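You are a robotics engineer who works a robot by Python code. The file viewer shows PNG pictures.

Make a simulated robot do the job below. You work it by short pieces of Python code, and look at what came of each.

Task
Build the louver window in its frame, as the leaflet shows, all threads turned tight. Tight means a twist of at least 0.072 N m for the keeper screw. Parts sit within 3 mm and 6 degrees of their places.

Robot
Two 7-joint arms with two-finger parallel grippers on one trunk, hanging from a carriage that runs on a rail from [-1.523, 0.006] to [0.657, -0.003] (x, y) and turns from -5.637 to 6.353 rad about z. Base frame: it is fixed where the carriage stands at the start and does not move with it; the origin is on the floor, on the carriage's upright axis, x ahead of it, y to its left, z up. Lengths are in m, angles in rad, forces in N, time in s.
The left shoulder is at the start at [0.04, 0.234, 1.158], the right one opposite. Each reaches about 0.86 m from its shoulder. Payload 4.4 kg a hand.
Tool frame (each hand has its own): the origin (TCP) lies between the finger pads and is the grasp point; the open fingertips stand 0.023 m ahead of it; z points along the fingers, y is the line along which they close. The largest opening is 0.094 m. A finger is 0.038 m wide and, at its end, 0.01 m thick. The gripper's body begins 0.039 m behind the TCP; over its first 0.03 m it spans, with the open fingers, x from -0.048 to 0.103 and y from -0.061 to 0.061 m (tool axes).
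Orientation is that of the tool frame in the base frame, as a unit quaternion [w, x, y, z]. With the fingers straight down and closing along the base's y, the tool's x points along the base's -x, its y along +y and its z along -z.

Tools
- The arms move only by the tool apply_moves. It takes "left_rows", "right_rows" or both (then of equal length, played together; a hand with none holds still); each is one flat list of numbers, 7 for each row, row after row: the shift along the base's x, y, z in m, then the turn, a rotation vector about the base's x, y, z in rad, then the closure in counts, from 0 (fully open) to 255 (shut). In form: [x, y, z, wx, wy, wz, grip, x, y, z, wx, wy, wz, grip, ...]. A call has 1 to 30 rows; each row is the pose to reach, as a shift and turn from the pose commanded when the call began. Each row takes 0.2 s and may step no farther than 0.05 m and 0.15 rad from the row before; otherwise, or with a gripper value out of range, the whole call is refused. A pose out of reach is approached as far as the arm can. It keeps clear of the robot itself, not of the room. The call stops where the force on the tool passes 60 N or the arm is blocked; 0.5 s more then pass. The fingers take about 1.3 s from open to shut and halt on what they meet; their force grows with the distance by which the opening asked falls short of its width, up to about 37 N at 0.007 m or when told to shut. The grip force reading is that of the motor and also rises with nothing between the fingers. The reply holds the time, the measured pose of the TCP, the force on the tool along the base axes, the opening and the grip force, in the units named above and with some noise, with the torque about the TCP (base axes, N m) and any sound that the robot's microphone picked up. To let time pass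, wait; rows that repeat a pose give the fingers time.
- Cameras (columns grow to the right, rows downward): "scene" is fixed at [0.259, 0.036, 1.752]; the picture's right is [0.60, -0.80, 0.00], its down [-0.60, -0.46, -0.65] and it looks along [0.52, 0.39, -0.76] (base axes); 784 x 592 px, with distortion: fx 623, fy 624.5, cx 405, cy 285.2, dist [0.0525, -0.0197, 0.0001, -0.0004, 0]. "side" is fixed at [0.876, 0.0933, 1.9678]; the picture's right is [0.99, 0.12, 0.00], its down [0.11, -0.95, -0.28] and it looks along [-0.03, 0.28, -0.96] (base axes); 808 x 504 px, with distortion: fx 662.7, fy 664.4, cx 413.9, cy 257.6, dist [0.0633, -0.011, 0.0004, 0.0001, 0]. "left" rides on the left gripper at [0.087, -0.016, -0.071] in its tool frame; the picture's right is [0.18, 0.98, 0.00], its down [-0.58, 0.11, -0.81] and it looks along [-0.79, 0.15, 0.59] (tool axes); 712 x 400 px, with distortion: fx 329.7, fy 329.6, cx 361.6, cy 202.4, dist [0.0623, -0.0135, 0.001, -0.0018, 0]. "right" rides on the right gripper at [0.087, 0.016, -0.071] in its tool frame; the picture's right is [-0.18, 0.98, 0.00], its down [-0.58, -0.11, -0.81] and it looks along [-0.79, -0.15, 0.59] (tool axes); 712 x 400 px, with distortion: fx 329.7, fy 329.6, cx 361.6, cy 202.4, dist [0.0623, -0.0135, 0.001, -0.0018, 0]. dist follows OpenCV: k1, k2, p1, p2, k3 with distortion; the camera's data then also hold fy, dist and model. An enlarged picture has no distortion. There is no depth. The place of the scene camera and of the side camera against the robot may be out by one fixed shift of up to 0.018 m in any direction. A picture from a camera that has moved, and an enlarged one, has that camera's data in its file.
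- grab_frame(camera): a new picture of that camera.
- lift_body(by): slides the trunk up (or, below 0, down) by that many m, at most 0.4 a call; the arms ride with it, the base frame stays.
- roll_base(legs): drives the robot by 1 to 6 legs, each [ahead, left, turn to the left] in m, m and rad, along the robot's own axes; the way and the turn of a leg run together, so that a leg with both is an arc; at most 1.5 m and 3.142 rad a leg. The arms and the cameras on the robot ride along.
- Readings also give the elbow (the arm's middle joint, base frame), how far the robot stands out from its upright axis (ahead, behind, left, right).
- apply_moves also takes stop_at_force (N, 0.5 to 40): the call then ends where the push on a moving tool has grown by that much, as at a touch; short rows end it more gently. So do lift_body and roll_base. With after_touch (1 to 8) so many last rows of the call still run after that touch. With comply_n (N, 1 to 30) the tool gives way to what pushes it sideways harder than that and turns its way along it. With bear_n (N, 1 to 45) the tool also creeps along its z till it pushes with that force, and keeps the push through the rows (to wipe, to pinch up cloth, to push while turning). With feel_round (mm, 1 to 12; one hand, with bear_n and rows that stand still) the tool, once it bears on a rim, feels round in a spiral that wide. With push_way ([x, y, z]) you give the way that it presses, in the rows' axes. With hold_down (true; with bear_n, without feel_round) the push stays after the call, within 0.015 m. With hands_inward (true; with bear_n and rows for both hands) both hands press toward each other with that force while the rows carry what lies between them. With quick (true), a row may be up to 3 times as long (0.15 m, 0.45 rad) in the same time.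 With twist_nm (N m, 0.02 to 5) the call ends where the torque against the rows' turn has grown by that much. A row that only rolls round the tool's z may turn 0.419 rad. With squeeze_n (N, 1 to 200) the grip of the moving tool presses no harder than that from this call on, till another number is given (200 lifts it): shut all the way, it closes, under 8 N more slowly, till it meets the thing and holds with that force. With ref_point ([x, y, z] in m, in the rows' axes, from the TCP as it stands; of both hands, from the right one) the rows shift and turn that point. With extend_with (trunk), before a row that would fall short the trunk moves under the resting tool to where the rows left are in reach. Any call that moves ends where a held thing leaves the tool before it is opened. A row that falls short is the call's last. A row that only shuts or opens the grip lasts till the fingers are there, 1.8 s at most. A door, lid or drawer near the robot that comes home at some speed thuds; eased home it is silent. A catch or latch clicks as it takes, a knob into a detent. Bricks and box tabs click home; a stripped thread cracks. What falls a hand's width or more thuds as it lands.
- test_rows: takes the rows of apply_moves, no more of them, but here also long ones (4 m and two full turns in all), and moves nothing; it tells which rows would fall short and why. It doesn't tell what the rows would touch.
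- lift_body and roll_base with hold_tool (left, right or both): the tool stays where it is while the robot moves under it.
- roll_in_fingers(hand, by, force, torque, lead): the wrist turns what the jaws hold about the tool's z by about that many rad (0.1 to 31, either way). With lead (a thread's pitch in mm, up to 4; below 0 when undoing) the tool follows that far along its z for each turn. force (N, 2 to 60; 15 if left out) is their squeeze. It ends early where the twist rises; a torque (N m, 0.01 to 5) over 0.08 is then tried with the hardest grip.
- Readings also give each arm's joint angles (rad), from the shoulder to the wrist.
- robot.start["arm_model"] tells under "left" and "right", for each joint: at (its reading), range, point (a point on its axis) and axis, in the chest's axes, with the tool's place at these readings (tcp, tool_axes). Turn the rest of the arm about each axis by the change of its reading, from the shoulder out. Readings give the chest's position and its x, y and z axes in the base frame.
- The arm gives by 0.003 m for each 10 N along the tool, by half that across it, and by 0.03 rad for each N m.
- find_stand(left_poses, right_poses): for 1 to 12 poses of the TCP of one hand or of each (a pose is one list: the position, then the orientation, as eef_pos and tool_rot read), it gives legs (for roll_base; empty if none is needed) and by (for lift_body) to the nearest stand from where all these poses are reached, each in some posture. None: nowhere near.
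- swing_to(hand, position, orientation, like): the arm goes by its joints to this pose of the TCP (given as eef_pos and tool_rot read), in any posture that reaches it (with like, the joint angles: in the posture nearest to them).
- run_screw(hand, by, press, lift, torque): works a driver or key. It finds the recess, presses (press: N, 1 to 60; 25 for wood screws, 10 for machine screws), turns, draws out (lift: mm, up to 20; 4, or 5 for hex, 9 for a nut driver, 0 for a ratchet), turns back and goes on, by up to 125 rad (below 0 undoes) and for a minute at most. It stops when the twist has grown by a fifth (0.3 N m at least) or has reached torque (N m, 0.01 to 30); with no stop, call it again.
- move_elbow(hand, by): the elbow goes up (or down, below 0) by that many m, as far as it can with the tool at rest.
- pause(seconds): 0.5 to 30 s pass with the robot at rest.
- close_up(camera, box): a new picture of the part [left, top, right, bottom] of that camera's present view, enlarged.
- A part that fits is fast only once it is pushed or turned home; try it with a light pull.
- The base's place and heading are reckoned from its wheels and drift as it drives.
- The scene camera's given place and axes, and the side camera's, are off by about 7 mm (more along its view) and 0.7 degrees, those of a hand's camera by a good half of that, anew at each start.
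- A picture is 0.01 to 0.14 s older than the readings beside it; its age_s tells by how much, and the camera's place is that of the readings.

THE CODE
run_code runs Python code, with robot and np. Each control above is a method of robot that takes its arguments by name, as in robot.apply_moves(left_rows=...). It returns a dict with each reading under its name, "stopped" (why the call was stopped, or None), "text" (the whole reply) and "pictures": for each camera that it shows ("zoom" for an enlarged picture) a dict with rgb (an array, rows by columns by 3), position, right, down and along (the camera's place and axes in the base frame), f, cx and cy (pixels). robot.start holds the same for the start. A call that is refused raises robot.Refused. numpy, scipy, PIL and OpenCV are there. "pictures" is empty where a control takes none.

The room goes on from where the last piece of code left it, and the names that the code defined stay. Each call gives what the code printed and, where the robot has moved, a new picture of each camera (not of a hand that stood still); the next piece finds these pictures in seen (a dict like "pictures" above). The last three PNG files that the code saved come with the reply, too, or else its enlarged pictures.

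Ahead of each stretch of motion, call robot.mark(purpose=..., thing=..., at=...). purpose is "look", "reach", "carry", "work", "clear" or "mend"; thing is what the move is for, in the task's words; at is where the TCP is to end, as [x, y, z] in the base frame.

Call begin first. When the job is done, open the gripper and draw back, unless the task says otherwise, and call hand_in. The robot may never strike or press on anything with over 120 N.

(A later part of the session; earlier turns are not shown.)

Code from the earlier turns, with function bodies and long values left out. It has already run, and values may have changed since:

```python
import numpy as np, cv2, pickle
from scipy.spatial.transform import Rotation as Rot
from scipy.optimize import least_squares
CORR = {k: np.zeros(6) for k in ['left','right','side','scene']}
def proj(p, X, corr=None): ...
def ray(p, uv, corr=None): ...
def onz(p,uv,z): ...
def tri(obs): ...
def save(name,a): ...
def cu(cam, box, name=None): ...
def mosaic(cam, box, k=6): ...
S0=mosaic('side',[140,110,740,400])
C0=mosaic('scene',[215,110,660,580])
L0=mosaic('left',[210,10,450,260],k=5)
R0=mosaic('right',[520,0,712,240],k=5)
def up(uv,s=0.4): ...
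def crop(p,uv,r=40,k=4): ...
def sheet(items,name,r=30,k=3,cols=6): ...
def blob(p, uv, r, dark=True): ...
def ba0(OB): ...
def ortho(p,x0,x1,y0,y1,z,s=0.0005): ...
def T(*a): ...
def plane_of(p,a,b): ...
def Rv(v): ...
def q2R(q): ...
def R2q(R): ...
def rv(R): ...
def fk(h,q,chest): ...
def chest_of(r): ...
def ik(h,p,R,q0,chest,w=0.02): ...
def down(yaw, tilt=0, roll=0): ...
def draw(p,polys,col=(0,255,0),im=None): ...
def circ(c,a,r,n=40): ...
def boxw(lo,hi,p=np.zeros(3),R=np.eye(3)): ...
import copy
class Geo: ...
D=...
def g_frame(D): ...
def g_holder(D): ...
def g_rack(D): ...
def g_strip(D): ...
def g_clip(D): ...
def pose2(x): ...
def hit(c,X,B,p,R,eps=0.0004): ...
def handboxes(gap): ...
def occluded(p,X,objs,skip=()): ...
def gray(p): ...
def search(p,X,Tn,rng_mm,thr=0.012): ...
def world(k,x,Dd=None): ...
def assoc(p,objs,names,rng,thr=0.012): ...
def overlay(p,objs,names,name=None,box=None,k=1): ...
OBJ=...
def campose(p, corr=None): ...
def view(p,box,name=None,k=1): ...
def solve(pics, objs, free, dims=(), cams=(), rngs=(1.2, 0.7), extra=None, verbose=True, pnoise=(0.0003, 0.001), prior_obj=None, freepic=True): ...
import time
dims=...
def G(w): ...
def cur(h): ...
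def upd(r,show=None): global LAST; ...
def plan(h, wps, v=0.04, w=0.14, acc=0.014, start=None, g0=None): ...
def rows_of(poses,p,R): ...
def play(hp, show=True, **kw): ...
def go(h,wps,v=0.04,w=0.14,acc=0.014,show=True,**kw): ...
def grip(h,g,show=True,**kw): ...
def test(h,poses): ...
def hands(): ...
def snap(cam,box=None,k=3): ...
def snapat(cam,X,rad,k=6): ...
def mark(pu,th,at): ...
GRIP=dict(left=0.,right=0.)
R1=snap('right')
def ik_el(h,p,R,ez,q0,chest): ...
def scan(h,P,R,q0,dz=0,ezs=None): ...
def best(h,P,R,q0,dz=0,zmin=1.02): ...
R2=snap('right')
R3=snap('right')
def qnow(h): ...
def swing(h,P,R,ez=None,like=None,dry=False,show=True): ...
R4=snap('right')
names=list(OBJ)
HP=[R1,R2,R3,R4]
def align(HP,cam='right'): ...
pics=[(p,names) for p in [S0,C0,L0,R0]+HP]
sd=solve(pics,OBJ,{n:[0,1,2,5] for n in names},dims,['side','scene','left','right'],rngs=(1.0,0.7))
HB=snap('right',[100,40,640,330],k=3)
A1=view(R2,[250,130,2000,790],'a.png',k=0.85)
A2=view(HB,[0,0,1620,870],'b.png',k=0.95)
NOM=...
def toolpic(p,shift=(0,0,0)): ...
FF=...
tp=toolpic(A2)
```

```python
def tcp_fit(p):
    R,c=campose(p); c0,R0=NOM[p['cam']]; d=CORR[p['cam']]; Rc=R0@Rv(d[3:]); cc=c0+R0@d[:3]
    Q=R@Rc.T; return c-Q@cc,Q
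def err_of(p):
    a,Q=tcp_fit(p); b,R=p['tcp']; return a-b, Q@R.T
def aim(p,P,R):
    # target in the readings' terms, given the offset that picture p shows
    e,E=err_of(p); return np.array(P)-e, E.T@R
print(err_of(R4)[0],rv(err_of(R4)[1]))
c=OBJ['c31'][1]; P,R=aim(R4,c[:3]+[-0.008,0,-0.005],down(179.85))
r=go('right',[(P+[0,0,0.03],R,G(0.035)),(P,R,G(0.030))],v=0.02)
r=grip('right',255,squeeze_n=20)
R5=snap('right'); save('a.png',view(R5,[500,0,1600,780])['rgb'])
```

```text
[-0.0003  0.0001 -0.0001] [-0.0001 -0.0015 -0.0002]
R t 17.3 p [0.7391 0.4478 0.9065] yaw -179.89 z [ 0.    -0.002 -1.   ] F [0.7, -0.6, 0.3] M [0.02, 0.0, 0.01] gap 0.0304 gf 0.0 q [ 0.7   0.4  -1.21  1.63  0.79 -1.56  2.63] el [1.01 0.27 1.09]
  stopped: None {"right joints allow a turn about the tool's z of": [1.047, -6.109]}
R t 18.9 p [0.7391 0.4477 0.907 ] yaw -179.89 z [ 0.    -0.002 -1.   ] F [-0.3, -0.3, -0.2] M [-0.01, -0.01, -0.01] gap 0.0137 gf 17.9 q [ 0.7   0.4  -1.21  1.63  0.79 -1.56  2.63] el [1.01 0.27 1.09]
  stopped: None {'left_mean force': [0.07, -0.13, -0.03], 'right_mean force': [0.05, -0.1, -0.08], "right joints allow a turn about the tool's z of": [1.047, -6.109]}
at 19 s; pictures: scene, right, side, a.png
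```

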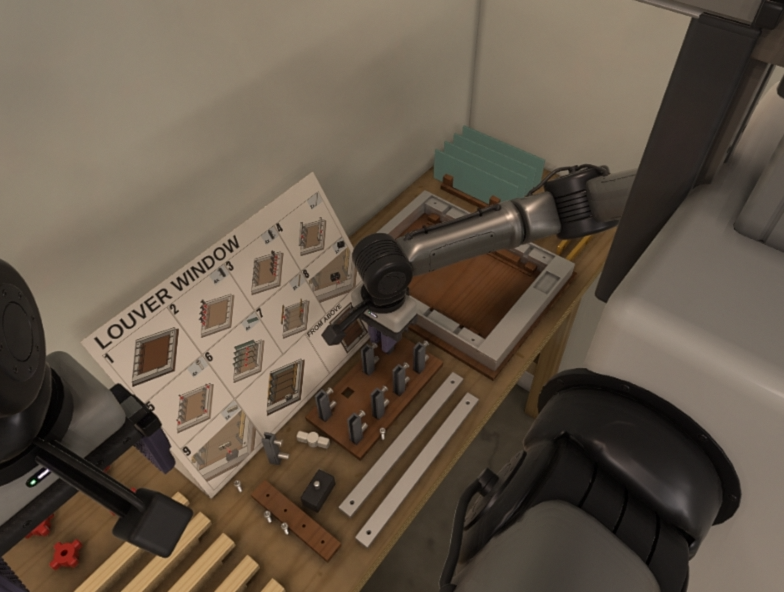

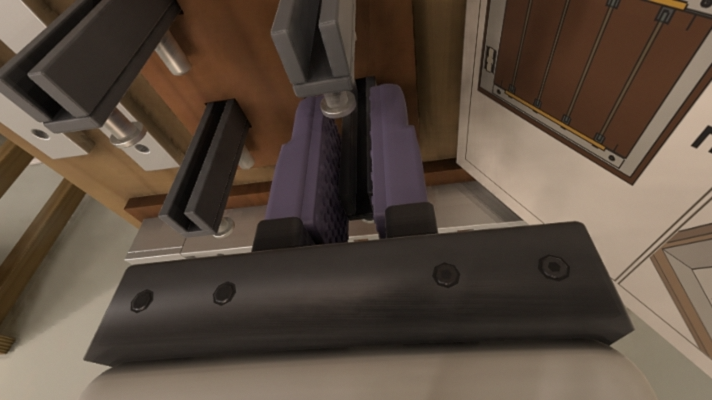

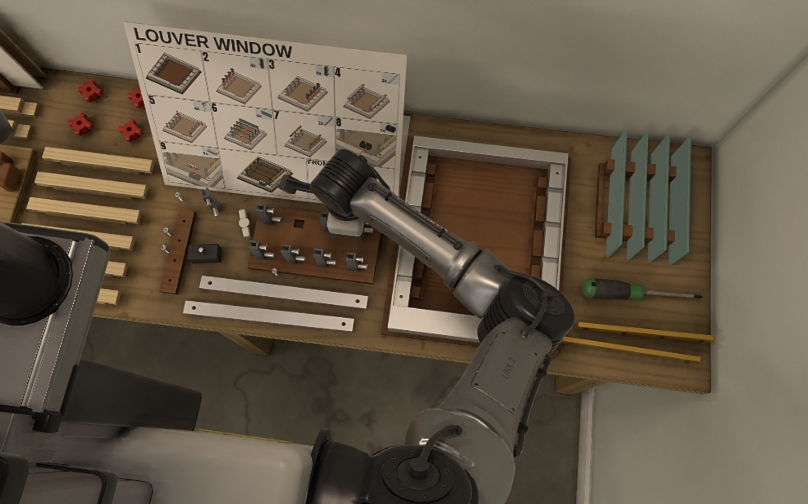

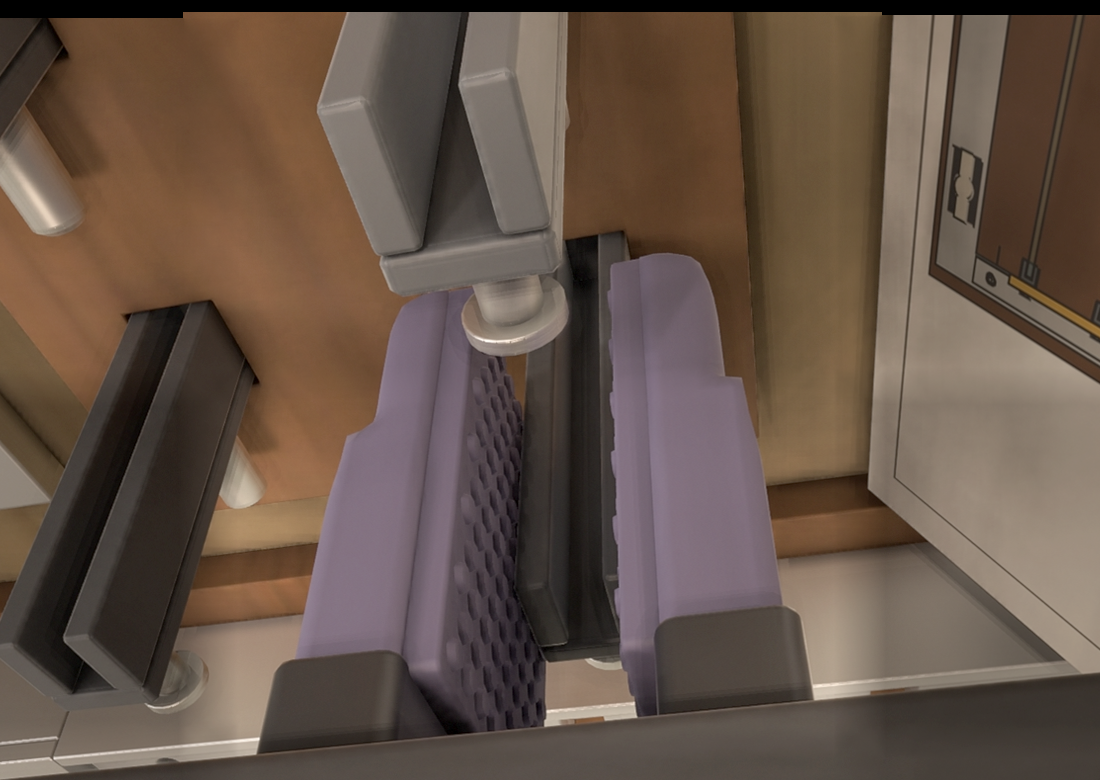

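```python
lib7=r'''
def setpose(n,p,R):
    yaw=np.arctan2(R[1,0],R[0,0]); t=rv(R@Rv([0,0,-yaw])); yaw+=t[2]; t=rv(R@Rv([0,0,-yaw])); OBJ[n][1]=np.r_[p,t[0],t[1],yaw]
def getpose(n): return pose2(OBJ[n][1])
def rel_of(n,p):
    a,Q=tcp_fit(p); c,R=getpose(n); return Q.T@(c-a),Q.T@R
def put_rel(n,rel,tcp): a,Q=tcp; setpose(n,a+Q@rel[0],Q@rel[1])
def tcp_for(rel,c,R): Q=R@rel[1].T; return c-Q@rel[0],Q
def fr(u,v,z=0):
    a,Q=getpose('frame'); return a+Q@np.array([u,v,z])*1e-3
def frR(deg=0): return getpose('frame')[1]@Rv([0,0,np.radians(deg)])
def infr(X): a,Q=getpose('frame'); return (np.asarray(X)-a)@Q*1e3
def rep(n):
    c,R=getpose(n); Q=frR().T@R; yaw=np.arctan2(Q[1,0],Q[0,0]); print(n,'uvz',infr(c).round(1),'yaw %.2f'%np.degrees(yaw),'lean',np.degrees(Q[:2,2]).round(2))
def look(cam='right',names=None,free=None,rngs=(2.0,1.2,0.7),box=None,prior=None,keep=True,held=None):
    p=snap(cam,box); p['objs']=None
    if held: put_rel(held[0],held[1],cur(cam))
    names=[n for n in (names or OBJ) if not(held and n==held[0])]
    solve([(p,names)],OBJ,{},rngs=rngs,pnoise=(0.0005,0.0015),verbose=not(free or held))
    if held: put_rel(held[0],held[1],tcp_fit(p)); names=names+[held[0]]
    if free: solve([(p,names)],OBJ,free,rngs=rngs[1:],pnoise=(0.0005,0.0015),prior_obj=prior)
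    p['objs']=copy.deepcopy(OBJ); p['names']=names
    if keep: LOG.append(p)
    print('dc',p['dc'],'tcp err',err_of(p)[0]); return p
'''
open('lib7.py','w').write(lib7); exec(lib7)
LOG=[]
_upd=upd
def upd(r,show=None):
    r=dict(r)
    for k in list(r):
        if 'joints allow' in k or (k.endswith('mean force') and show and not isinstance(show,list) and not k.startswith(show)): r.pop(k)
    return _upd(r,show)
OBJ0=copy.deepcopy(OBJ)
solve([(R5,[n for n in names if n!='c31'])],OBJ,{},rngs=(1.5,0.8),pnoise=(0.0005,0.0015)); print(R5['dc'],err_of(R5)[0])
rel=rel_of('c31',R5); print(rel[0],rv(rel[1]))
R5['objs']=copy.deepcopy(OBJ); R5['names']=[n for n in names if n!='c31']; LOG.append(R5)
for p in HP: p['objs']=OBJ0; p['names']=names; LOG.append(p)
rel=(rel[0]*[1,0,1],down(179.85).T@frR())
CU=100.5
P,R=tcp_for(rel,fr(-CU+2.5,96,-15+72),frR(180)); print(P)
mark('carry','clip for the far left pocket',P+[-0.0025,0,-0.012])
p0,_=cur('right')
wp=[(p0+[0,0,0.062],None,None,0.035),((0.81,0.44,0.975),down(255),None,0.03),((0.885,0.50,0.975),down(335),None,0.03),(P+[0.003,0,0.035],R,None,0.02),(P,R,None,0,0.015)]
test('right',[(w[0],w[1] if w[1] is not None else cur('right')[1]) for w in wp])
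r=go('right',wp)
p=look(held=('c31',rel),free={'c31':[0,1,2,3,4,5]},prior=[.0005,.0005,.0005,.005,.005,.005]); rep('c31')
overlay(p,OBJ,list(OBJ),'a.png',[400,0,1700,780],k=1.1)
```

```text
fit [('right', 219, 0.76)]
[ 0.001  -0.0001 -0.0004 -0.0004  0.0001  0.    ] [-0.0011  0.0002  0.0006]
[-0.0082 -0.     -0.0048] [ 0.0044  3.1411 -0.0016]
[0.8689 0.5585 0.9316]
every row is in reach
R t 25.6 p [0.8684 0.5583 0.9326] yaw -0.46 z [-0.002 -0.004 -1.   ] F [0.4, 0.2, -0.5] M [0.0, 0.0, -0.03] gap 0.0137 gf 18.4 q [ 1.1   0.57 -1.57  1.34  1.24 -1.25 -0.76] el [1.07 0.33 1.21]
fit [('right', 212, 0.62)]
dc [-0.0006  0.      0.0001 -0.0015  0.0003  0.0002] tcp err [ 0.0012  0.0001 -0.0004]
c31 uvz [-97.6  95.9  58.1] yaw 179.77 lean [0.14 0.22]
at 26 s; pictures: scene, right, side, a.png
```

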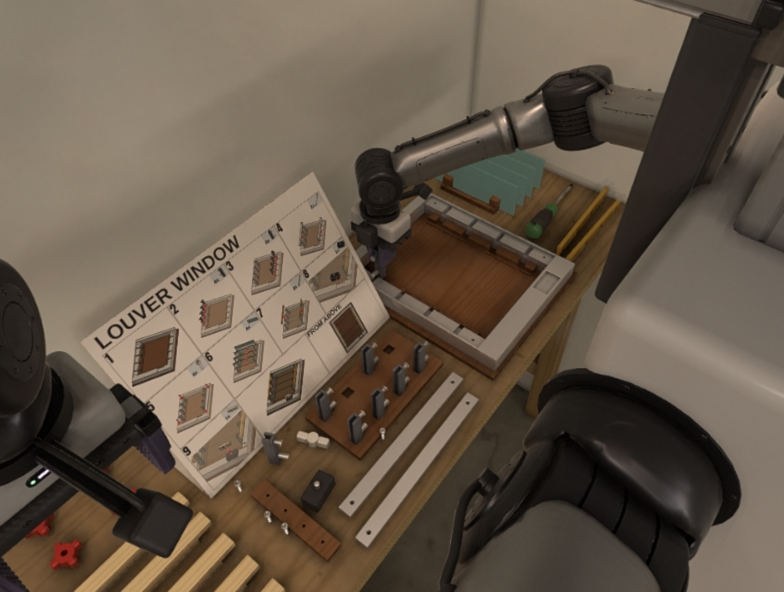

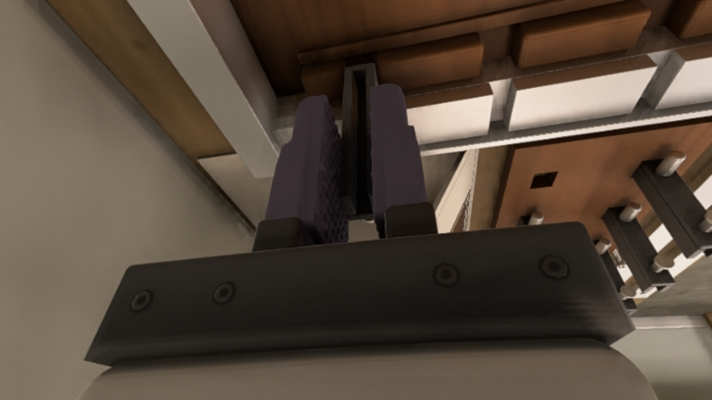

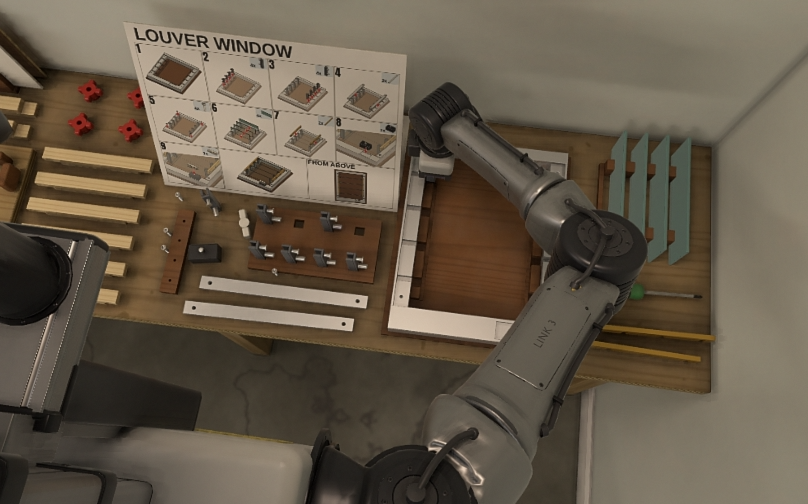

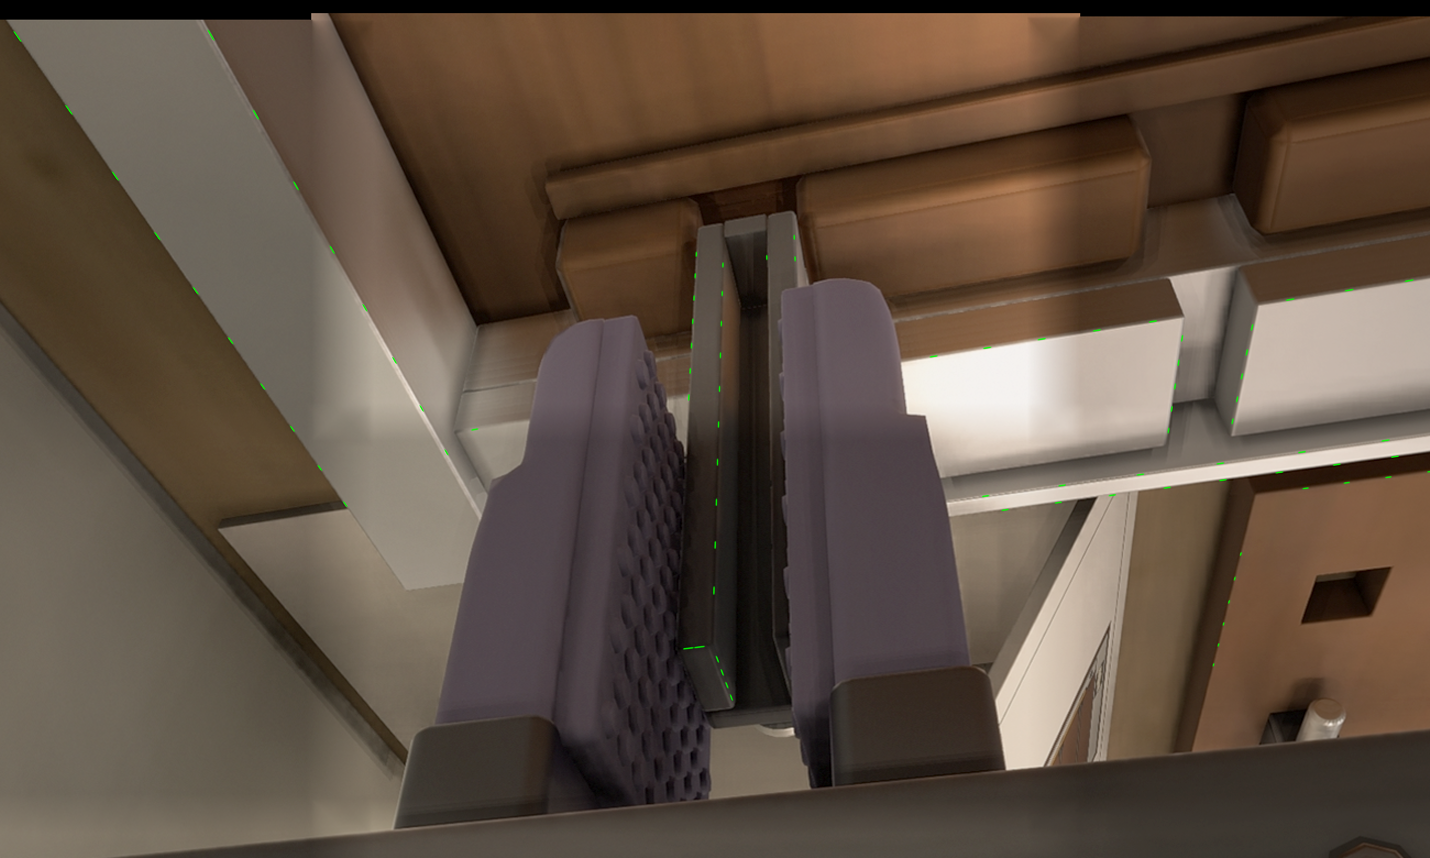

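```python
q=view(p,[400,0,1700,780],None,1.1)
c,R=getpose('c31')
for u in [(700,226),(795,212)]:
    o,d=ray(q,u); o2=(o-c)@R; d2=d@R; print('clip foot',(o2+d2*(-0.00774-o2[0])/d2[0])*1e3)
def insert(h,pic,n,tc,tR,z_mid,z_end,f=4,step=0.002,show=True):
    # bring part n (as fitted in pic) over tc, then straight down till it touches
    rel=rel_of(n,pic); P,R=aim(pic,*tcp_for(rel,tc,tR)); p0,_=cur(h); up=np.array([0,0,1.])
    a=P+up*z_mid; b=P+up*z_end
    poses=plan(h,[(a,R,None)],v=0.003,acc=0.01); N=int(np.ceil((a[2]-b[2])/step))
    poses+=[(a+(b-a)*(i+1)/N,R,GRIP[h]) for i in range(N)]
    r=play({h:poses},show,stop_at_force=f); return r,rel
r,rel=insert('right',p,'c31',fr(-CU,96,40),frR(180),0.017,-0.003)
p=look(held=('c31',rel),free={'c31':[0,1,2,3,4,5]},prior=[.0005,.0005,.0005,.005,.005,.005]); rep('c31')
overlay(p,OBJ,list(OBJ),'a.png',[600,0,1500,780],k=1.1)
```

```text
clip foot [ -7.74    -6.4276 -75.0223]
clip foot [ -7.74     7.1347 -74.3249]
R t 28.4 p [0.8651 0.558  0.9179] yaw 0.34 z [-0.002 -0.004 -1.   ] F [-0.5, -0.3, 0.3] M [-0.04, -0.03, -0.01] gap 0.0137 gf 17.6 q [ 1.08  0.55 -1.57  1.3   1.23 -1.23 -0.78] el [1.06 0.32 1.2 ]
  stopped: stopped in row 12 (right hand): the force on the tool changed by as much as was asked; the commanded pose now lies on the row's line, as far along as the tool got {'stopped in row 12 (right hand)': "the force on the tool changed by as much as was asked; the commanded pose now lies on the row's line, as far along as the tool got"}
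fit [('right', 164, 0.68)]
dc [-0.0011 -0.0001  0.0003 -0.0016  0.0001 -0.0005] tcp err [ 0.0017  0.0008 -0.0004]
c31 uvz [-100.4   96.1   43.4] yaw -179.83 lean [0.09 0.25]
at 28 s; pictures: scene, right, side, a.png
```

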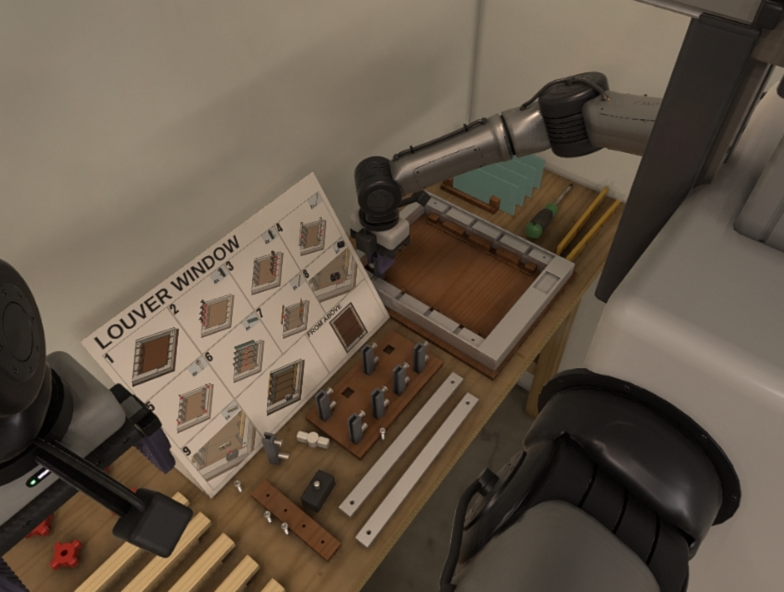

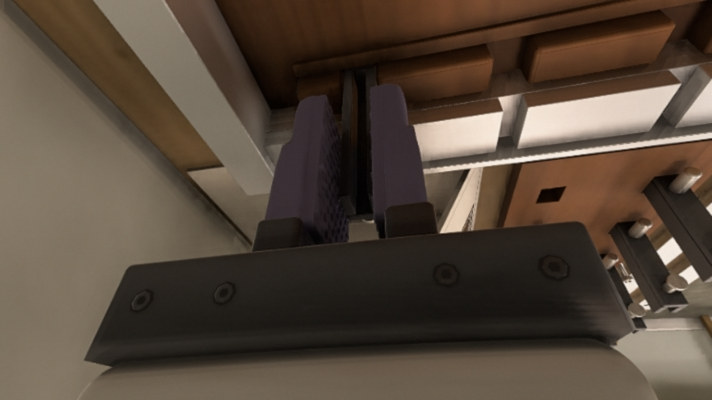

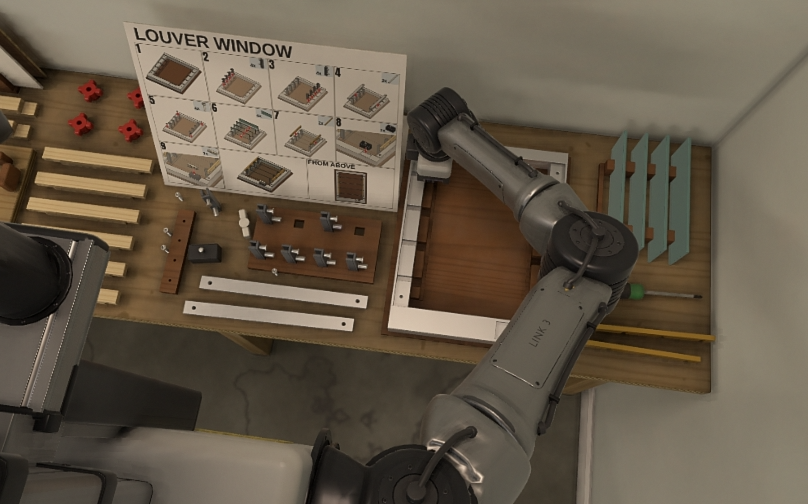

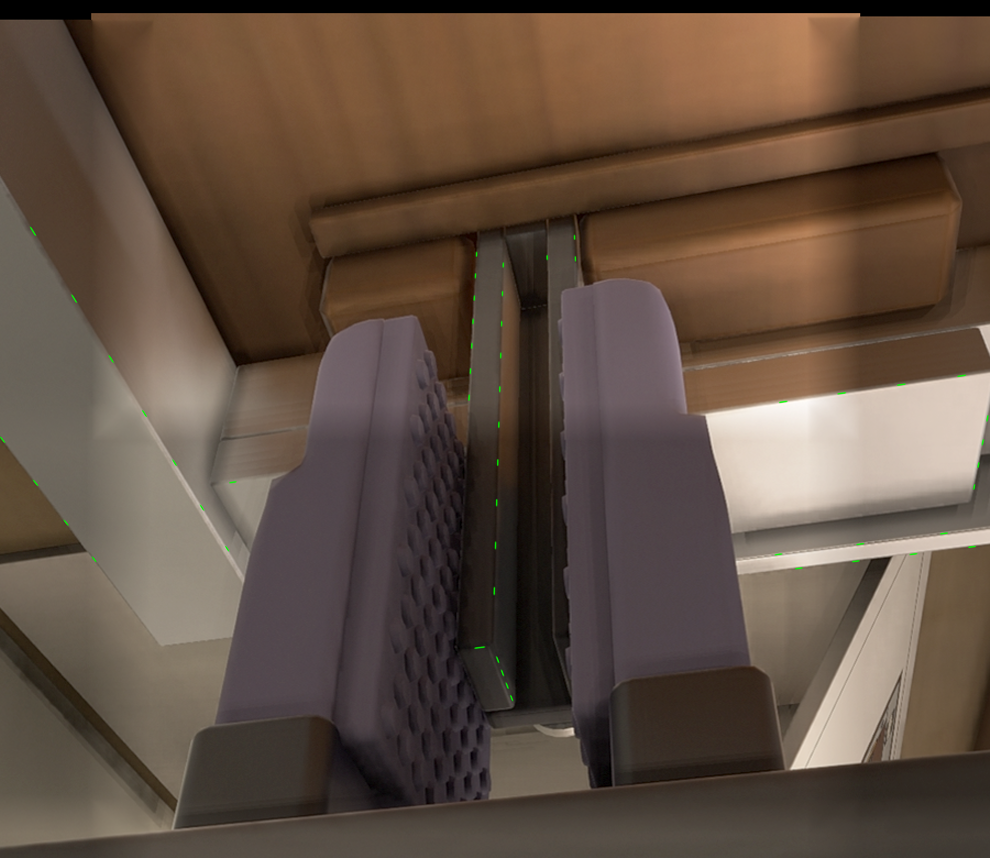

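```python
ALL={n:v for n,v in OBJ.items()}; ALL['c31']=['clip',OBJ0['c31'][1].copy()]
for p_ in [S0,C0,L0,R0]+HP: p_['there']=set(names); p_['names']=names
for p_ in LOG[:1]+LOG[5:]: p_['there']=set(names)-{'c31'}; p_['names']=[n for n in names if n!='c31']
def placed(n,new):
    OBJ[new]=OBJ.pop(n); ALL[new]=OBJ[new]
def taken(n): OBJ[n]=[OBJ[n][0],OBJ[n][1].copy()]
_look=look
def look(cam='right',names=None,free=None,held=None,**kw):
    p=_look(cam,names,free,held=held,**kw); p.pop('objs'); p['there']=set(OBJ)-({held[0]} if held else set()); p['names']=[n for n in p['names'] if n in p['there']]; return p
placed('c31','L4')
mark('clear','far left clip',cur('right')[0]+[0,0,0.04])
r=grip('right',G(0.030))
c=OBJ['c30'][1]; P=c[:3]+[-0.008,0,-0.005]; R=down(179.85); p0,R0_=cur('right')
wp=[(p0+[0,0,0.045],R0_,None,0.012),((0.88,0.49,0.975),down(335),None,0.03),((0.80,0.41,0.975),down(255),None,0.03),(P+[0,0,0.055],R,None,0.015),(P+[0,0,0.034],R,None)]
test('right',[(w[0],w[1]) for w in wp]+[(P,R)])
```

```text
R t 29.1 p [0.8652 0.558  0.9178] yaw 0.34 z [-0.002 -0.004 -1.   ] F [-1.1, 0.4, 0.1] M [0.01, -0.03, 0.0] gap 0.0295 gf 0.0 q [ 1.08  0.55 -1.57  1.3   1.23 -1.23 -0.78] el [1.06 0.32 1.2 ]
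  stopped: None {'right_mean force': [0.12, -0.38, 0.23]}
every row is in reach
at 29 s; pictures: scene, right, side
```

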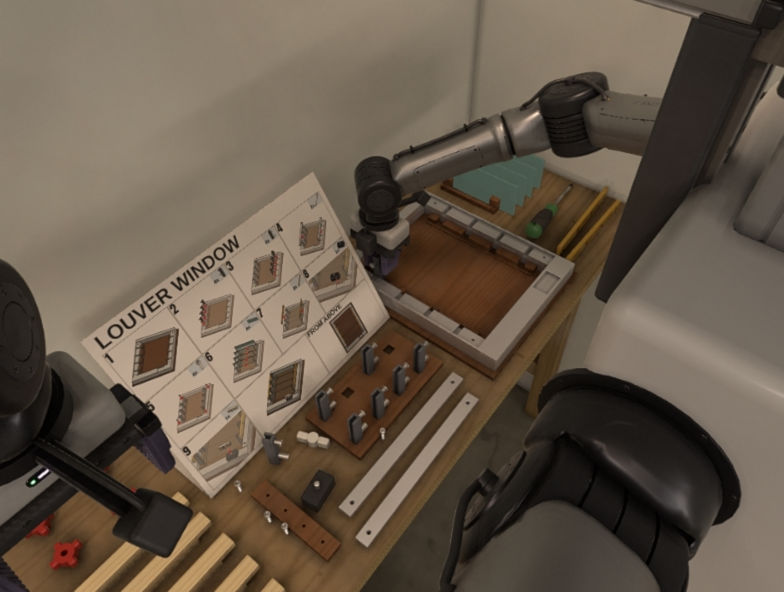

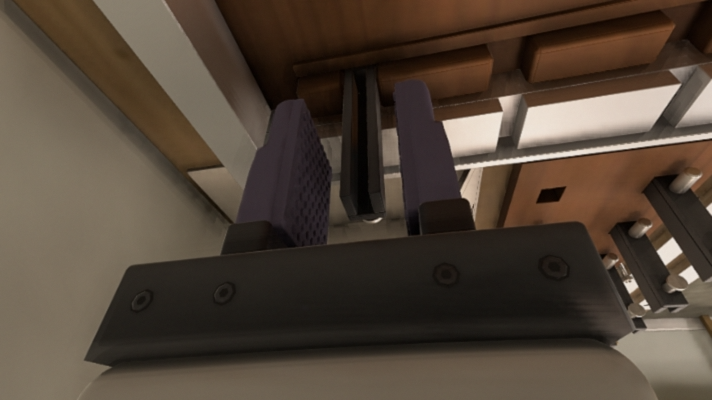

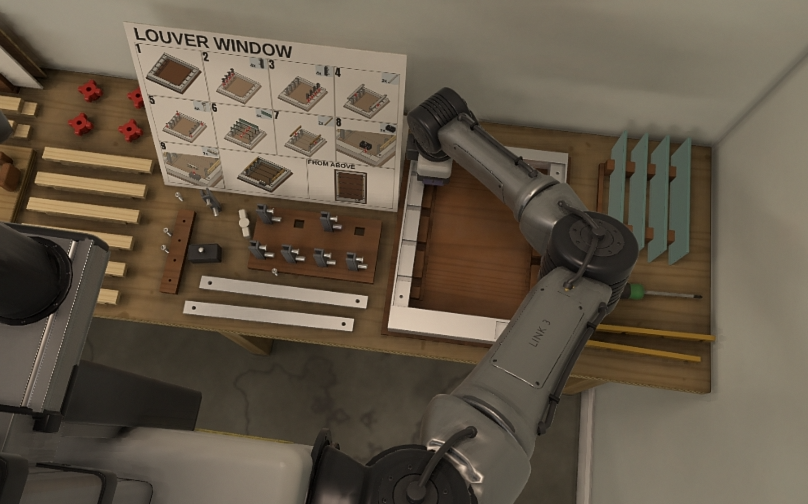

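```python
p=look(free={'L4':[0,1,2,3,4,5]},prior=[.001,.001,.001,.02,.02,.02]); rep('L4')
A3=view(R5,[500,0,1600,780])
GF=[(toolpic(A1),0.0942,n,s,a) for n,s,a,b in FF]+[(toolpic(A2),0.0599,n,s,b) for n,s,a,b in FF]+[(toolpic(A3),0.0137,n,s,u) for n,s,u in [('tip',1,(611,264)),('step',-1,(346,437)),('step',1,(742,378)),('base',-1,(276,667)),('base',1,(797,609))]]
BO=[(-1,0,(139,735)),(-1,1,(361,718)),(1,1,(985,668)),(1,0,(1284,645))]; tpA2=toolpic(A2)
EX={'vars':dict(tip=np.array([.018,.0015,.023]),step=np.array([.019,.0135,.001]),base=np.array([.02,.015,-.027]),bolt=np.array([.025,.04,.022,-.047]))}
def exf():
    v=EX['vars']; r=[]
    for q,gap,n,s,u in GF:
        X=v['tip']*[-1,0.4,1] if n=='far' else v[n]; r+=list((proj(q,[X[0],s*(X[1]+gap/2),X[2]])-u)/(2.5 if n in('far','base') else 1.5))
    for s,i,u in BO: b=v['bolt']; r+=list((proj(tpA2,[b[0],s*b[1+i],b[3]])-u)/1.5)
    return np.array(r+[(v['tip'][2]-0.0228)/0.0004])
EX['f']=exf
def bundle(last=None,dims_=(),cams=('side','scene','left','right'),extra_free={}):
    L=LOG if last is None else last
    pics=[(p,p['names']) for p in [S0,C0,L0,R0]+L]
    used={n for p,nm in pics for n in nm}; free={n:([0,1,2,5] if n in names else [0,1,2,3,4,5]) for n in used}; free.update(extra_free)
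    sd=solve(pics,ALL,free,dims_,list(cams),rngs=(1.0,0.7),extra=EX,verbose=False)
    print({k:v for k,v in CORR.items()}); print('frame',ALL['frame'][1],[round(sd[('o','frame',i)]*1e3,2) for i in(0,1,2)])
    print(np.array([np.r_[err_of(p)[0]*1e3,rv(err_of(p)[1])*1e3] for p in L if p['cam']=='right']).round(1))
t0=time.time(); D['ch']=74.
bundle(dims_=dims); print(EX['vars'],np.abs(exf()).max(),time.time()-t0); rep('L4'); print({k:round(float(D[k]),2) for k in dims})
save('a.png',np.zeros((8,8,3)))
```

```text
fit [('right', 216, 0.58)]
dc [-0.0011 -0.0002  0.0003 -0.0015  0.     -0.0003] tcp err [ 0.0016  0.0008 -0.0004]
L4 uvz [-100.2   95.6   43.5] yaw -179.79 lean [-0.63  0.03]
{'left': array([ 0.0015,  0.0002, -0.001 , -0.0022,  0.0003,  0.0006]), 'right': array([ 0.0018,  0.003 ,  0.0009,  0.    , -0.0056,  0.0057]), 'side': array([ 0.0048,  0.0025,  0.0035, -0.0055,  0.0039, -0.0036]), 'scene': array([-0.0019,  0.0042,  0.0155,  0.0067, -0.0044, -0.0011])}
frame [ 0.9585  0.4611  0.8811  0.      0.     -0.0055] [np.float64(0.16), np.float64(0.22), np.float64(0.47)]
[[-0.8 -0.2  0.6  1.2  0.8 -2.1]
 [-0.1 -0.1  0.1 -1.   1.  -1.2]
 [ 0.5  0.1  0.2 -0.6  0.1  0.3]
 [-0.2  0.4 -0.2 -0.7  0.   0.4]
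 [-0.1 -0.3 -0.1 -0.2 -1.9 -0.5]
 [ 1.1 -0.9 -0.4  0.6 -0.4  1.7]
 [ 1.7 -0.2 -0.4  0.3 -0.8 -4.9]
 [ 1.6 -0.2 -0.3  0.3 -0.9 -5. ]]
{'tip': array([0.018 , 0.0009, 0.0228]), 'step': array([0.018 , 0.0133, 0.001 ]), 'base': array([ 0.0192,  0.0148, -0.0273]), 'bolt': array([ 0.0255,  0.0396,  0.0217, -0.0482])} 1.8129086843245357 4.976974725723267
L4 uvz [-99.9  95.6  43.7] yaw -179.95 lean [-0.99  0.09]
{'uo': 137.91, 'ul': 134.21, 'uj': 109.22, 'uh': 122.49, 'vh': 128.02, 've': 145.52, 'vn': 183.86, 'vf': 165.97, 'sw': 4.78, 'zj': -4.88, 'pu0': 39.2, 'pu1': 90.8, 'pv0': -179.9, 'pv1': -150.33, 'rh': 2.61, 'hx': 109.87, 'hy': 58.72, 'kx': 14.0, 'ky': 75.0, 'kr': 2.25, 'sl': 144.68, 'sb': 11.02, 'sh': 128.0, 'sr': 3.21, 'cx': 7.74, 'cy': 6.8, 'cs': 3.0, 'cb': 3.87}
at 29 s; pictures: a.png
```

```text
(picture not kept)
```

```python
def grasp_look(n,prior=[.001,.001,.0003,.006,.006,.01]):
    p=look(names=[k for k in OBJ if k!=n]); p['there'].discard(n)
    taken(n); rel=rel_of(n,p); r0=rel[0]*[1,0,1]; Q=rel[1]
    # the jaws centre and square the part
    y=Q.T@[0,1,0]; i=np.abs(y).argmax(); e=np.zeros(3); e[i]=np.sign(y[i]); Q=Q@Rv(np.cross(e,y)); 
    print('in hand',rel[0],rv(Q@rel[1].T)); return p,(r0,Q)
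c=OBJ['c30'][1]; P=c[:3]+[-0.008,0,-0.005]; R=down(179.8); p0,R0_=cur('right')
mark('reach','second clip',P)
wp=[(p0+[0,0,0.045],R0_,None,0.012),((0.88,0.49,0.975),down(335),None,0.03),((0.80,0.41,0.975),down(255),None,0.03),(P+[0,0,0.05],R,None,0.012),(P,R,None,0,0.018)]
r=go('right',wp)
assert np.linalg.norm(cur('right')[0]-P)<0.002
r=grip('right',255)
p,rel=grasp_look('c30')
save('a.png',view(p,[500,0,1600,780],k=0.7)['rgb'])
```

```text
R t 35.7 p [0.7379 0.3805 0.9093] yaw 180.00 z [-0.002 -0.01  -1.   ] F [0.3, 0.7, -0.7] M [-0.01, 0.01, 0.01] gap 0.0295 gf 0.0 q [ 0.59  0.45 -1.2   1.83  0.72 -1.64  2.74] el [1.03 0.24 1.08]
R t 37.3 p [0.7381 0.3807 0.9082] yaw 180.00 z [-0.002 -0.008 -1.   ] F [0.2, -0.6, -0.2] M [0.02, -0.01, -0.05] gap 0.0139 gf 18.4 q [ 0.59  0.45 -1.2   1.83  0.72 -1.63  2.74] el [1.03 0.23 1.08]
  stopped: None {'right_mean force': [0.02, 0.22, -0.15]}
fit [('right', 146, 0.64)]
dc [-0.0003 -0.0001 -0.0009  0.0006 -0.0003  0.0008] tcp err [-0.0004  0.0013  0.0003]
in hand [-0.0084  0.0002 -0.0056] [ 0.0061  0.     -0.015 ]
at 37 s; pictures: scene, right, side, a.png
```

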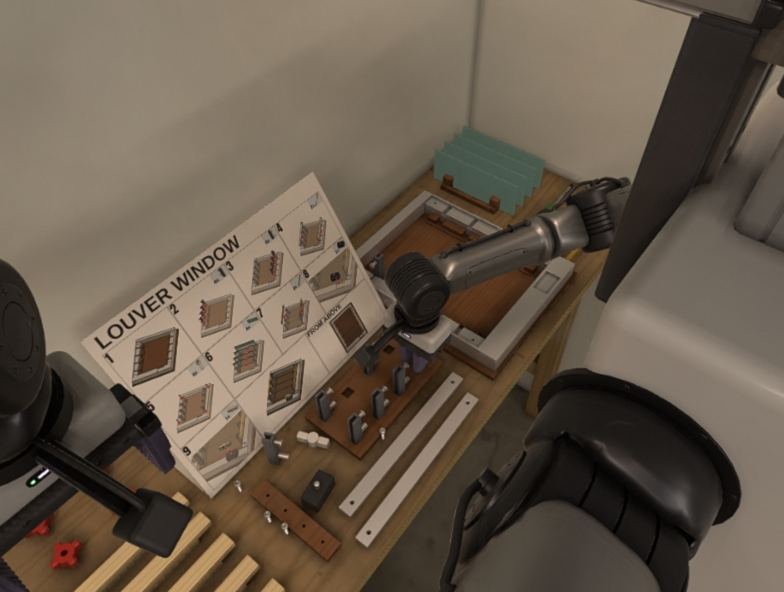

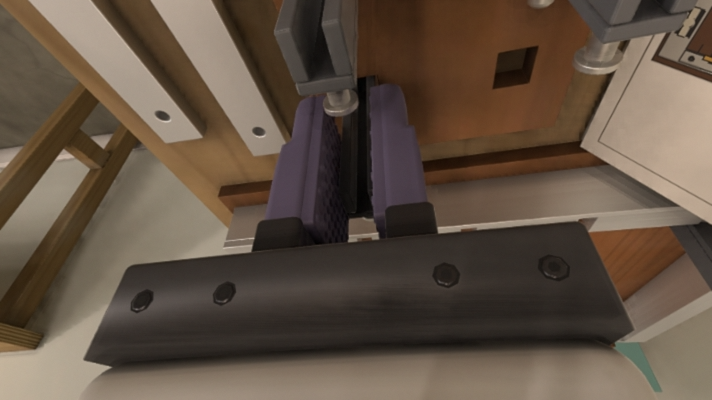

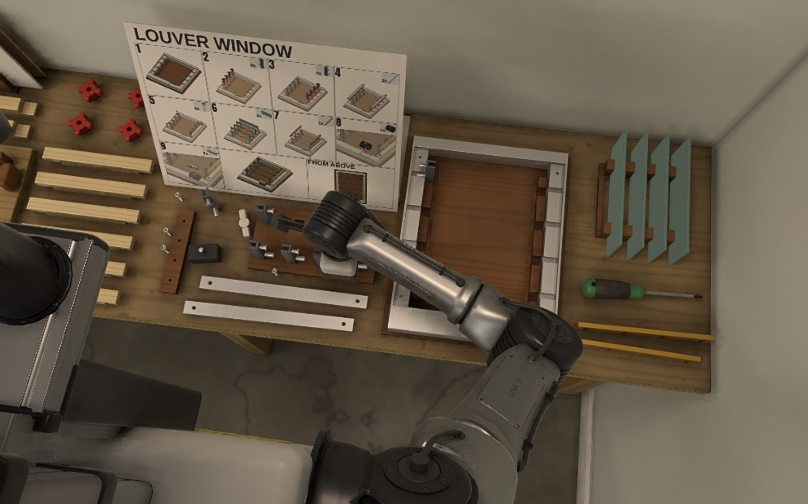

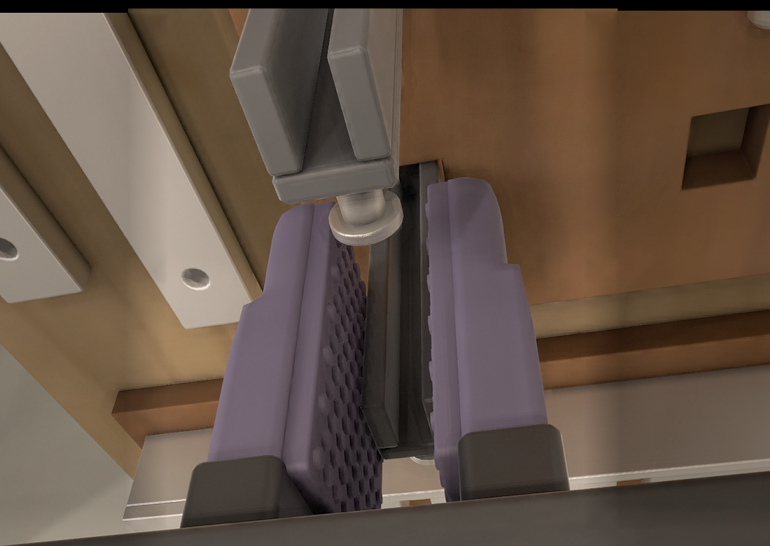

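```python
CP=[.0005,.0005,.0005,.005,.005,.005]
def carry_left(n,rel,v,label):
    P,R=tcp_for(rel,fr(-CU+2.0,v,58.5),frR(180)); P=P-[0.001,-0.0003,0]
    mark('carry',label,P+[-0.002,0,-0.015]); p0,R0_=cur('right')
    hi=0.975 if p0[0]>0.72 else 0.975
    m1=np.array([0.80,0.65*p0[1]+0.35*P[1]-0.01,hi]); m2=np.array([0.875,0.2*p0[1]+0.8*P[1]-0.008,hi])
    wp=[(p0+[0,0,0.062],R0_,None,0.03),(m1,down(250),None,0.03),(m2,down(338),None,0.03),(P+[0.002,0,0.03],R,None,0.02),(P,R,None,0,0.015)]
    r=go('right',wp); assert not r['stopped']
    p=look(held=(n,rel),free={n:[0,1,2,3,4,5]},prior=CP); rep(n); return p
def seat_clip(n,p,s,v,new):
    r,rel=insert('right',p,n,fr(s*CU,v,43.4),frR(180 if s<0 else 0),0.0145,-0.003)
    p=look(held=(n,rel),free={n:[0,1,2,3,4,5]},prior=CP); rep(n)
    ok=infr(OBJ[n][1][:3])[2]<44.6
    if ok:
        placed(n,new); mark('clear','clip '+new,cur('right')[0]+[0,0,0.04]); grip('right',G(0.030),show=False)
        p=look(free={new:[0,1,2,3,4,5]},prior=[.001,.001,.001,.02,.02,.02]); rep(new)
    overlay(p,OBJ,list(OBJ),'a.png',[400,0,1700,780],k=0.8); return ok
p=carry_left('c30',rel,32,'second clip, left side')
u=infr(OBJ['c30'][1][:3])
if abs(u[0]+98.5)<2 and abs(u[1]-32)<2: print(seat_clip('c30',p,-1,32,'L3'))
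```

```text
R t 43.7 p [0.8673 0.4953 0.9344] yaw -0.69 z [ 0.002 -0.004 -1.   ] F [-0.7, -0.5, -0.2] M [-0.02, -0.04, -0.01] gap 0.0139 gf 17.6 q [ 1.08  0.68 -1.6   1.61  1.16 -1.26 -0.58] el [1.1  0.3  1.21]
fit [('right', 308, 0.69)]
dc [-0.0007  0.0003 -0.0002 -0.0013 -0.0015  0.0016] tcp err [0.0015 0.0008 0.0007]
c30 uvz [-98.3  34.6  59.5] yaw 179.48 lean [0.01 0.21]
at 44 s; pictures: scene, right, side, 286_zoom.png, 287_zoom.png, 288_zoom.png
```

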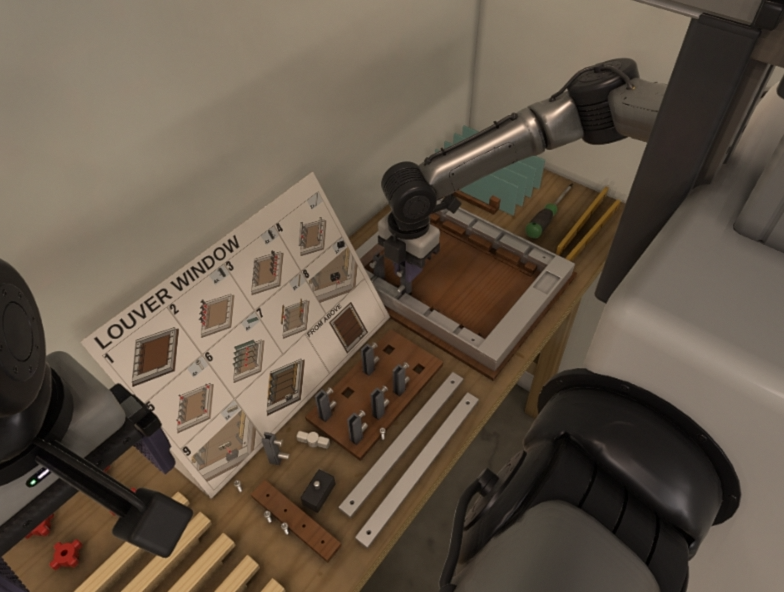

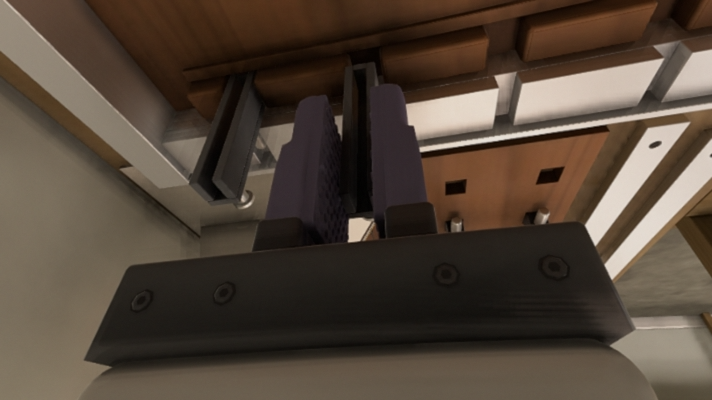

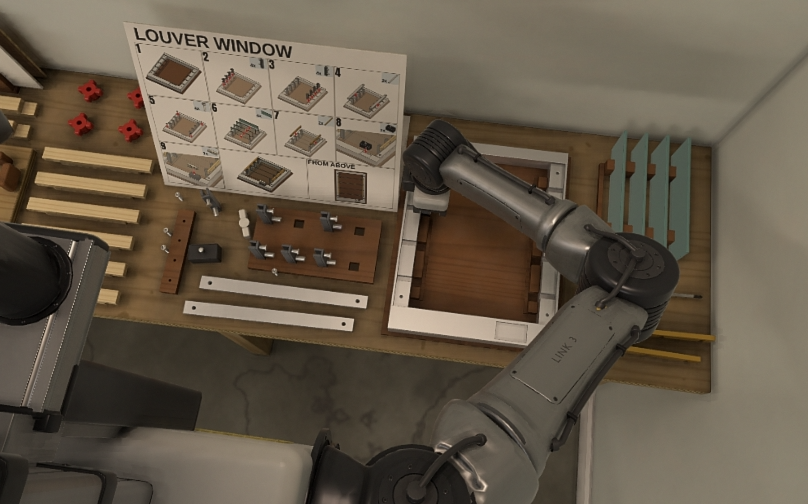

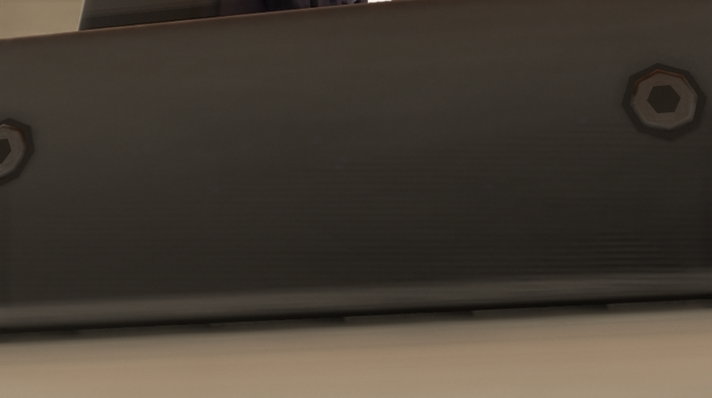

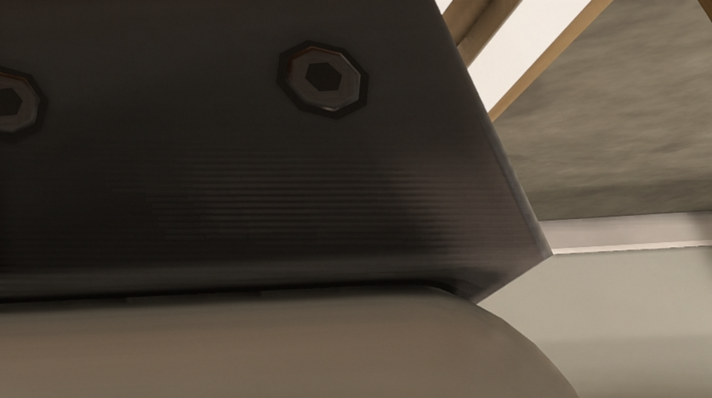

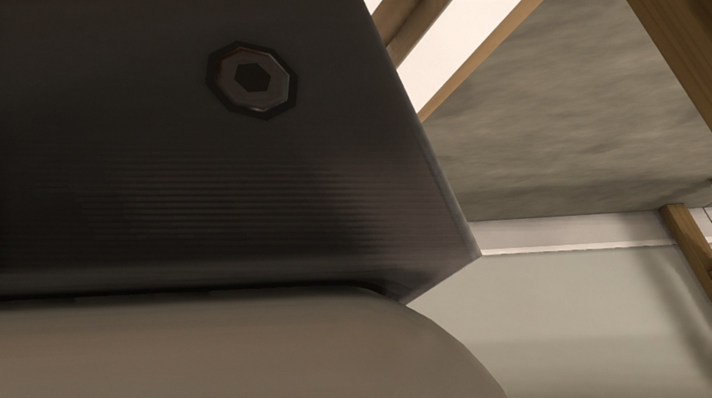

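```python
print(seat_clip('c30',p,-1,32,'L3'))
```

```text
R t 46.5 p [0.8659 0.4938 0.9187] yaw -0.23 z [-0.    -0.004 -1.   ] F [-0.8, 0.4, 0.2] M [0.04, 0.02, 0.01] gap 0.0139 gf 18.2 q [ 1.05  0.67 -1.61  1.58  1.14 -1.23 -0.59] el [1.1 0.3 1.2]
  stopped: stopped in row 11 (right hand): the force on the tool changed by as much as was asked; the commanded pose now lies on the row's line, as far along as the tool got {'stopped in row 11 (right hand)': "the force on the tool changed by as much as was asked; the commanded pose now lies on the row's line, as far along as the tool got"}
fit [('right', 267, 0.61)]
dc [-0.0005 -0.0008 -0.0009  0.0011 -0.0005  0.0013] tcp err [ 0.0012 -0.0002  0.0001]
c30 uvz [-100.1   32.    43.4] yaw 179.98 lean [-0.    0.12]
  stopped: None {'left_mean force': [-0.07, 0.23, 0.35], 'right_mean force': [0.32, 0.41, 0.01]}
fit [('right', 305, 0.56)]
dc [-0.0005  0.0006 -0.0004 -0.0009 -0.0001  0.0009] tcp err [0.0021 0.0005 0.0002]
L3 uvz [-100.1   31.7   43.8] yaw 179.76 lean [-0.68  0.05]
True
at 47 s; pictures: scene, right, side, a.png
```

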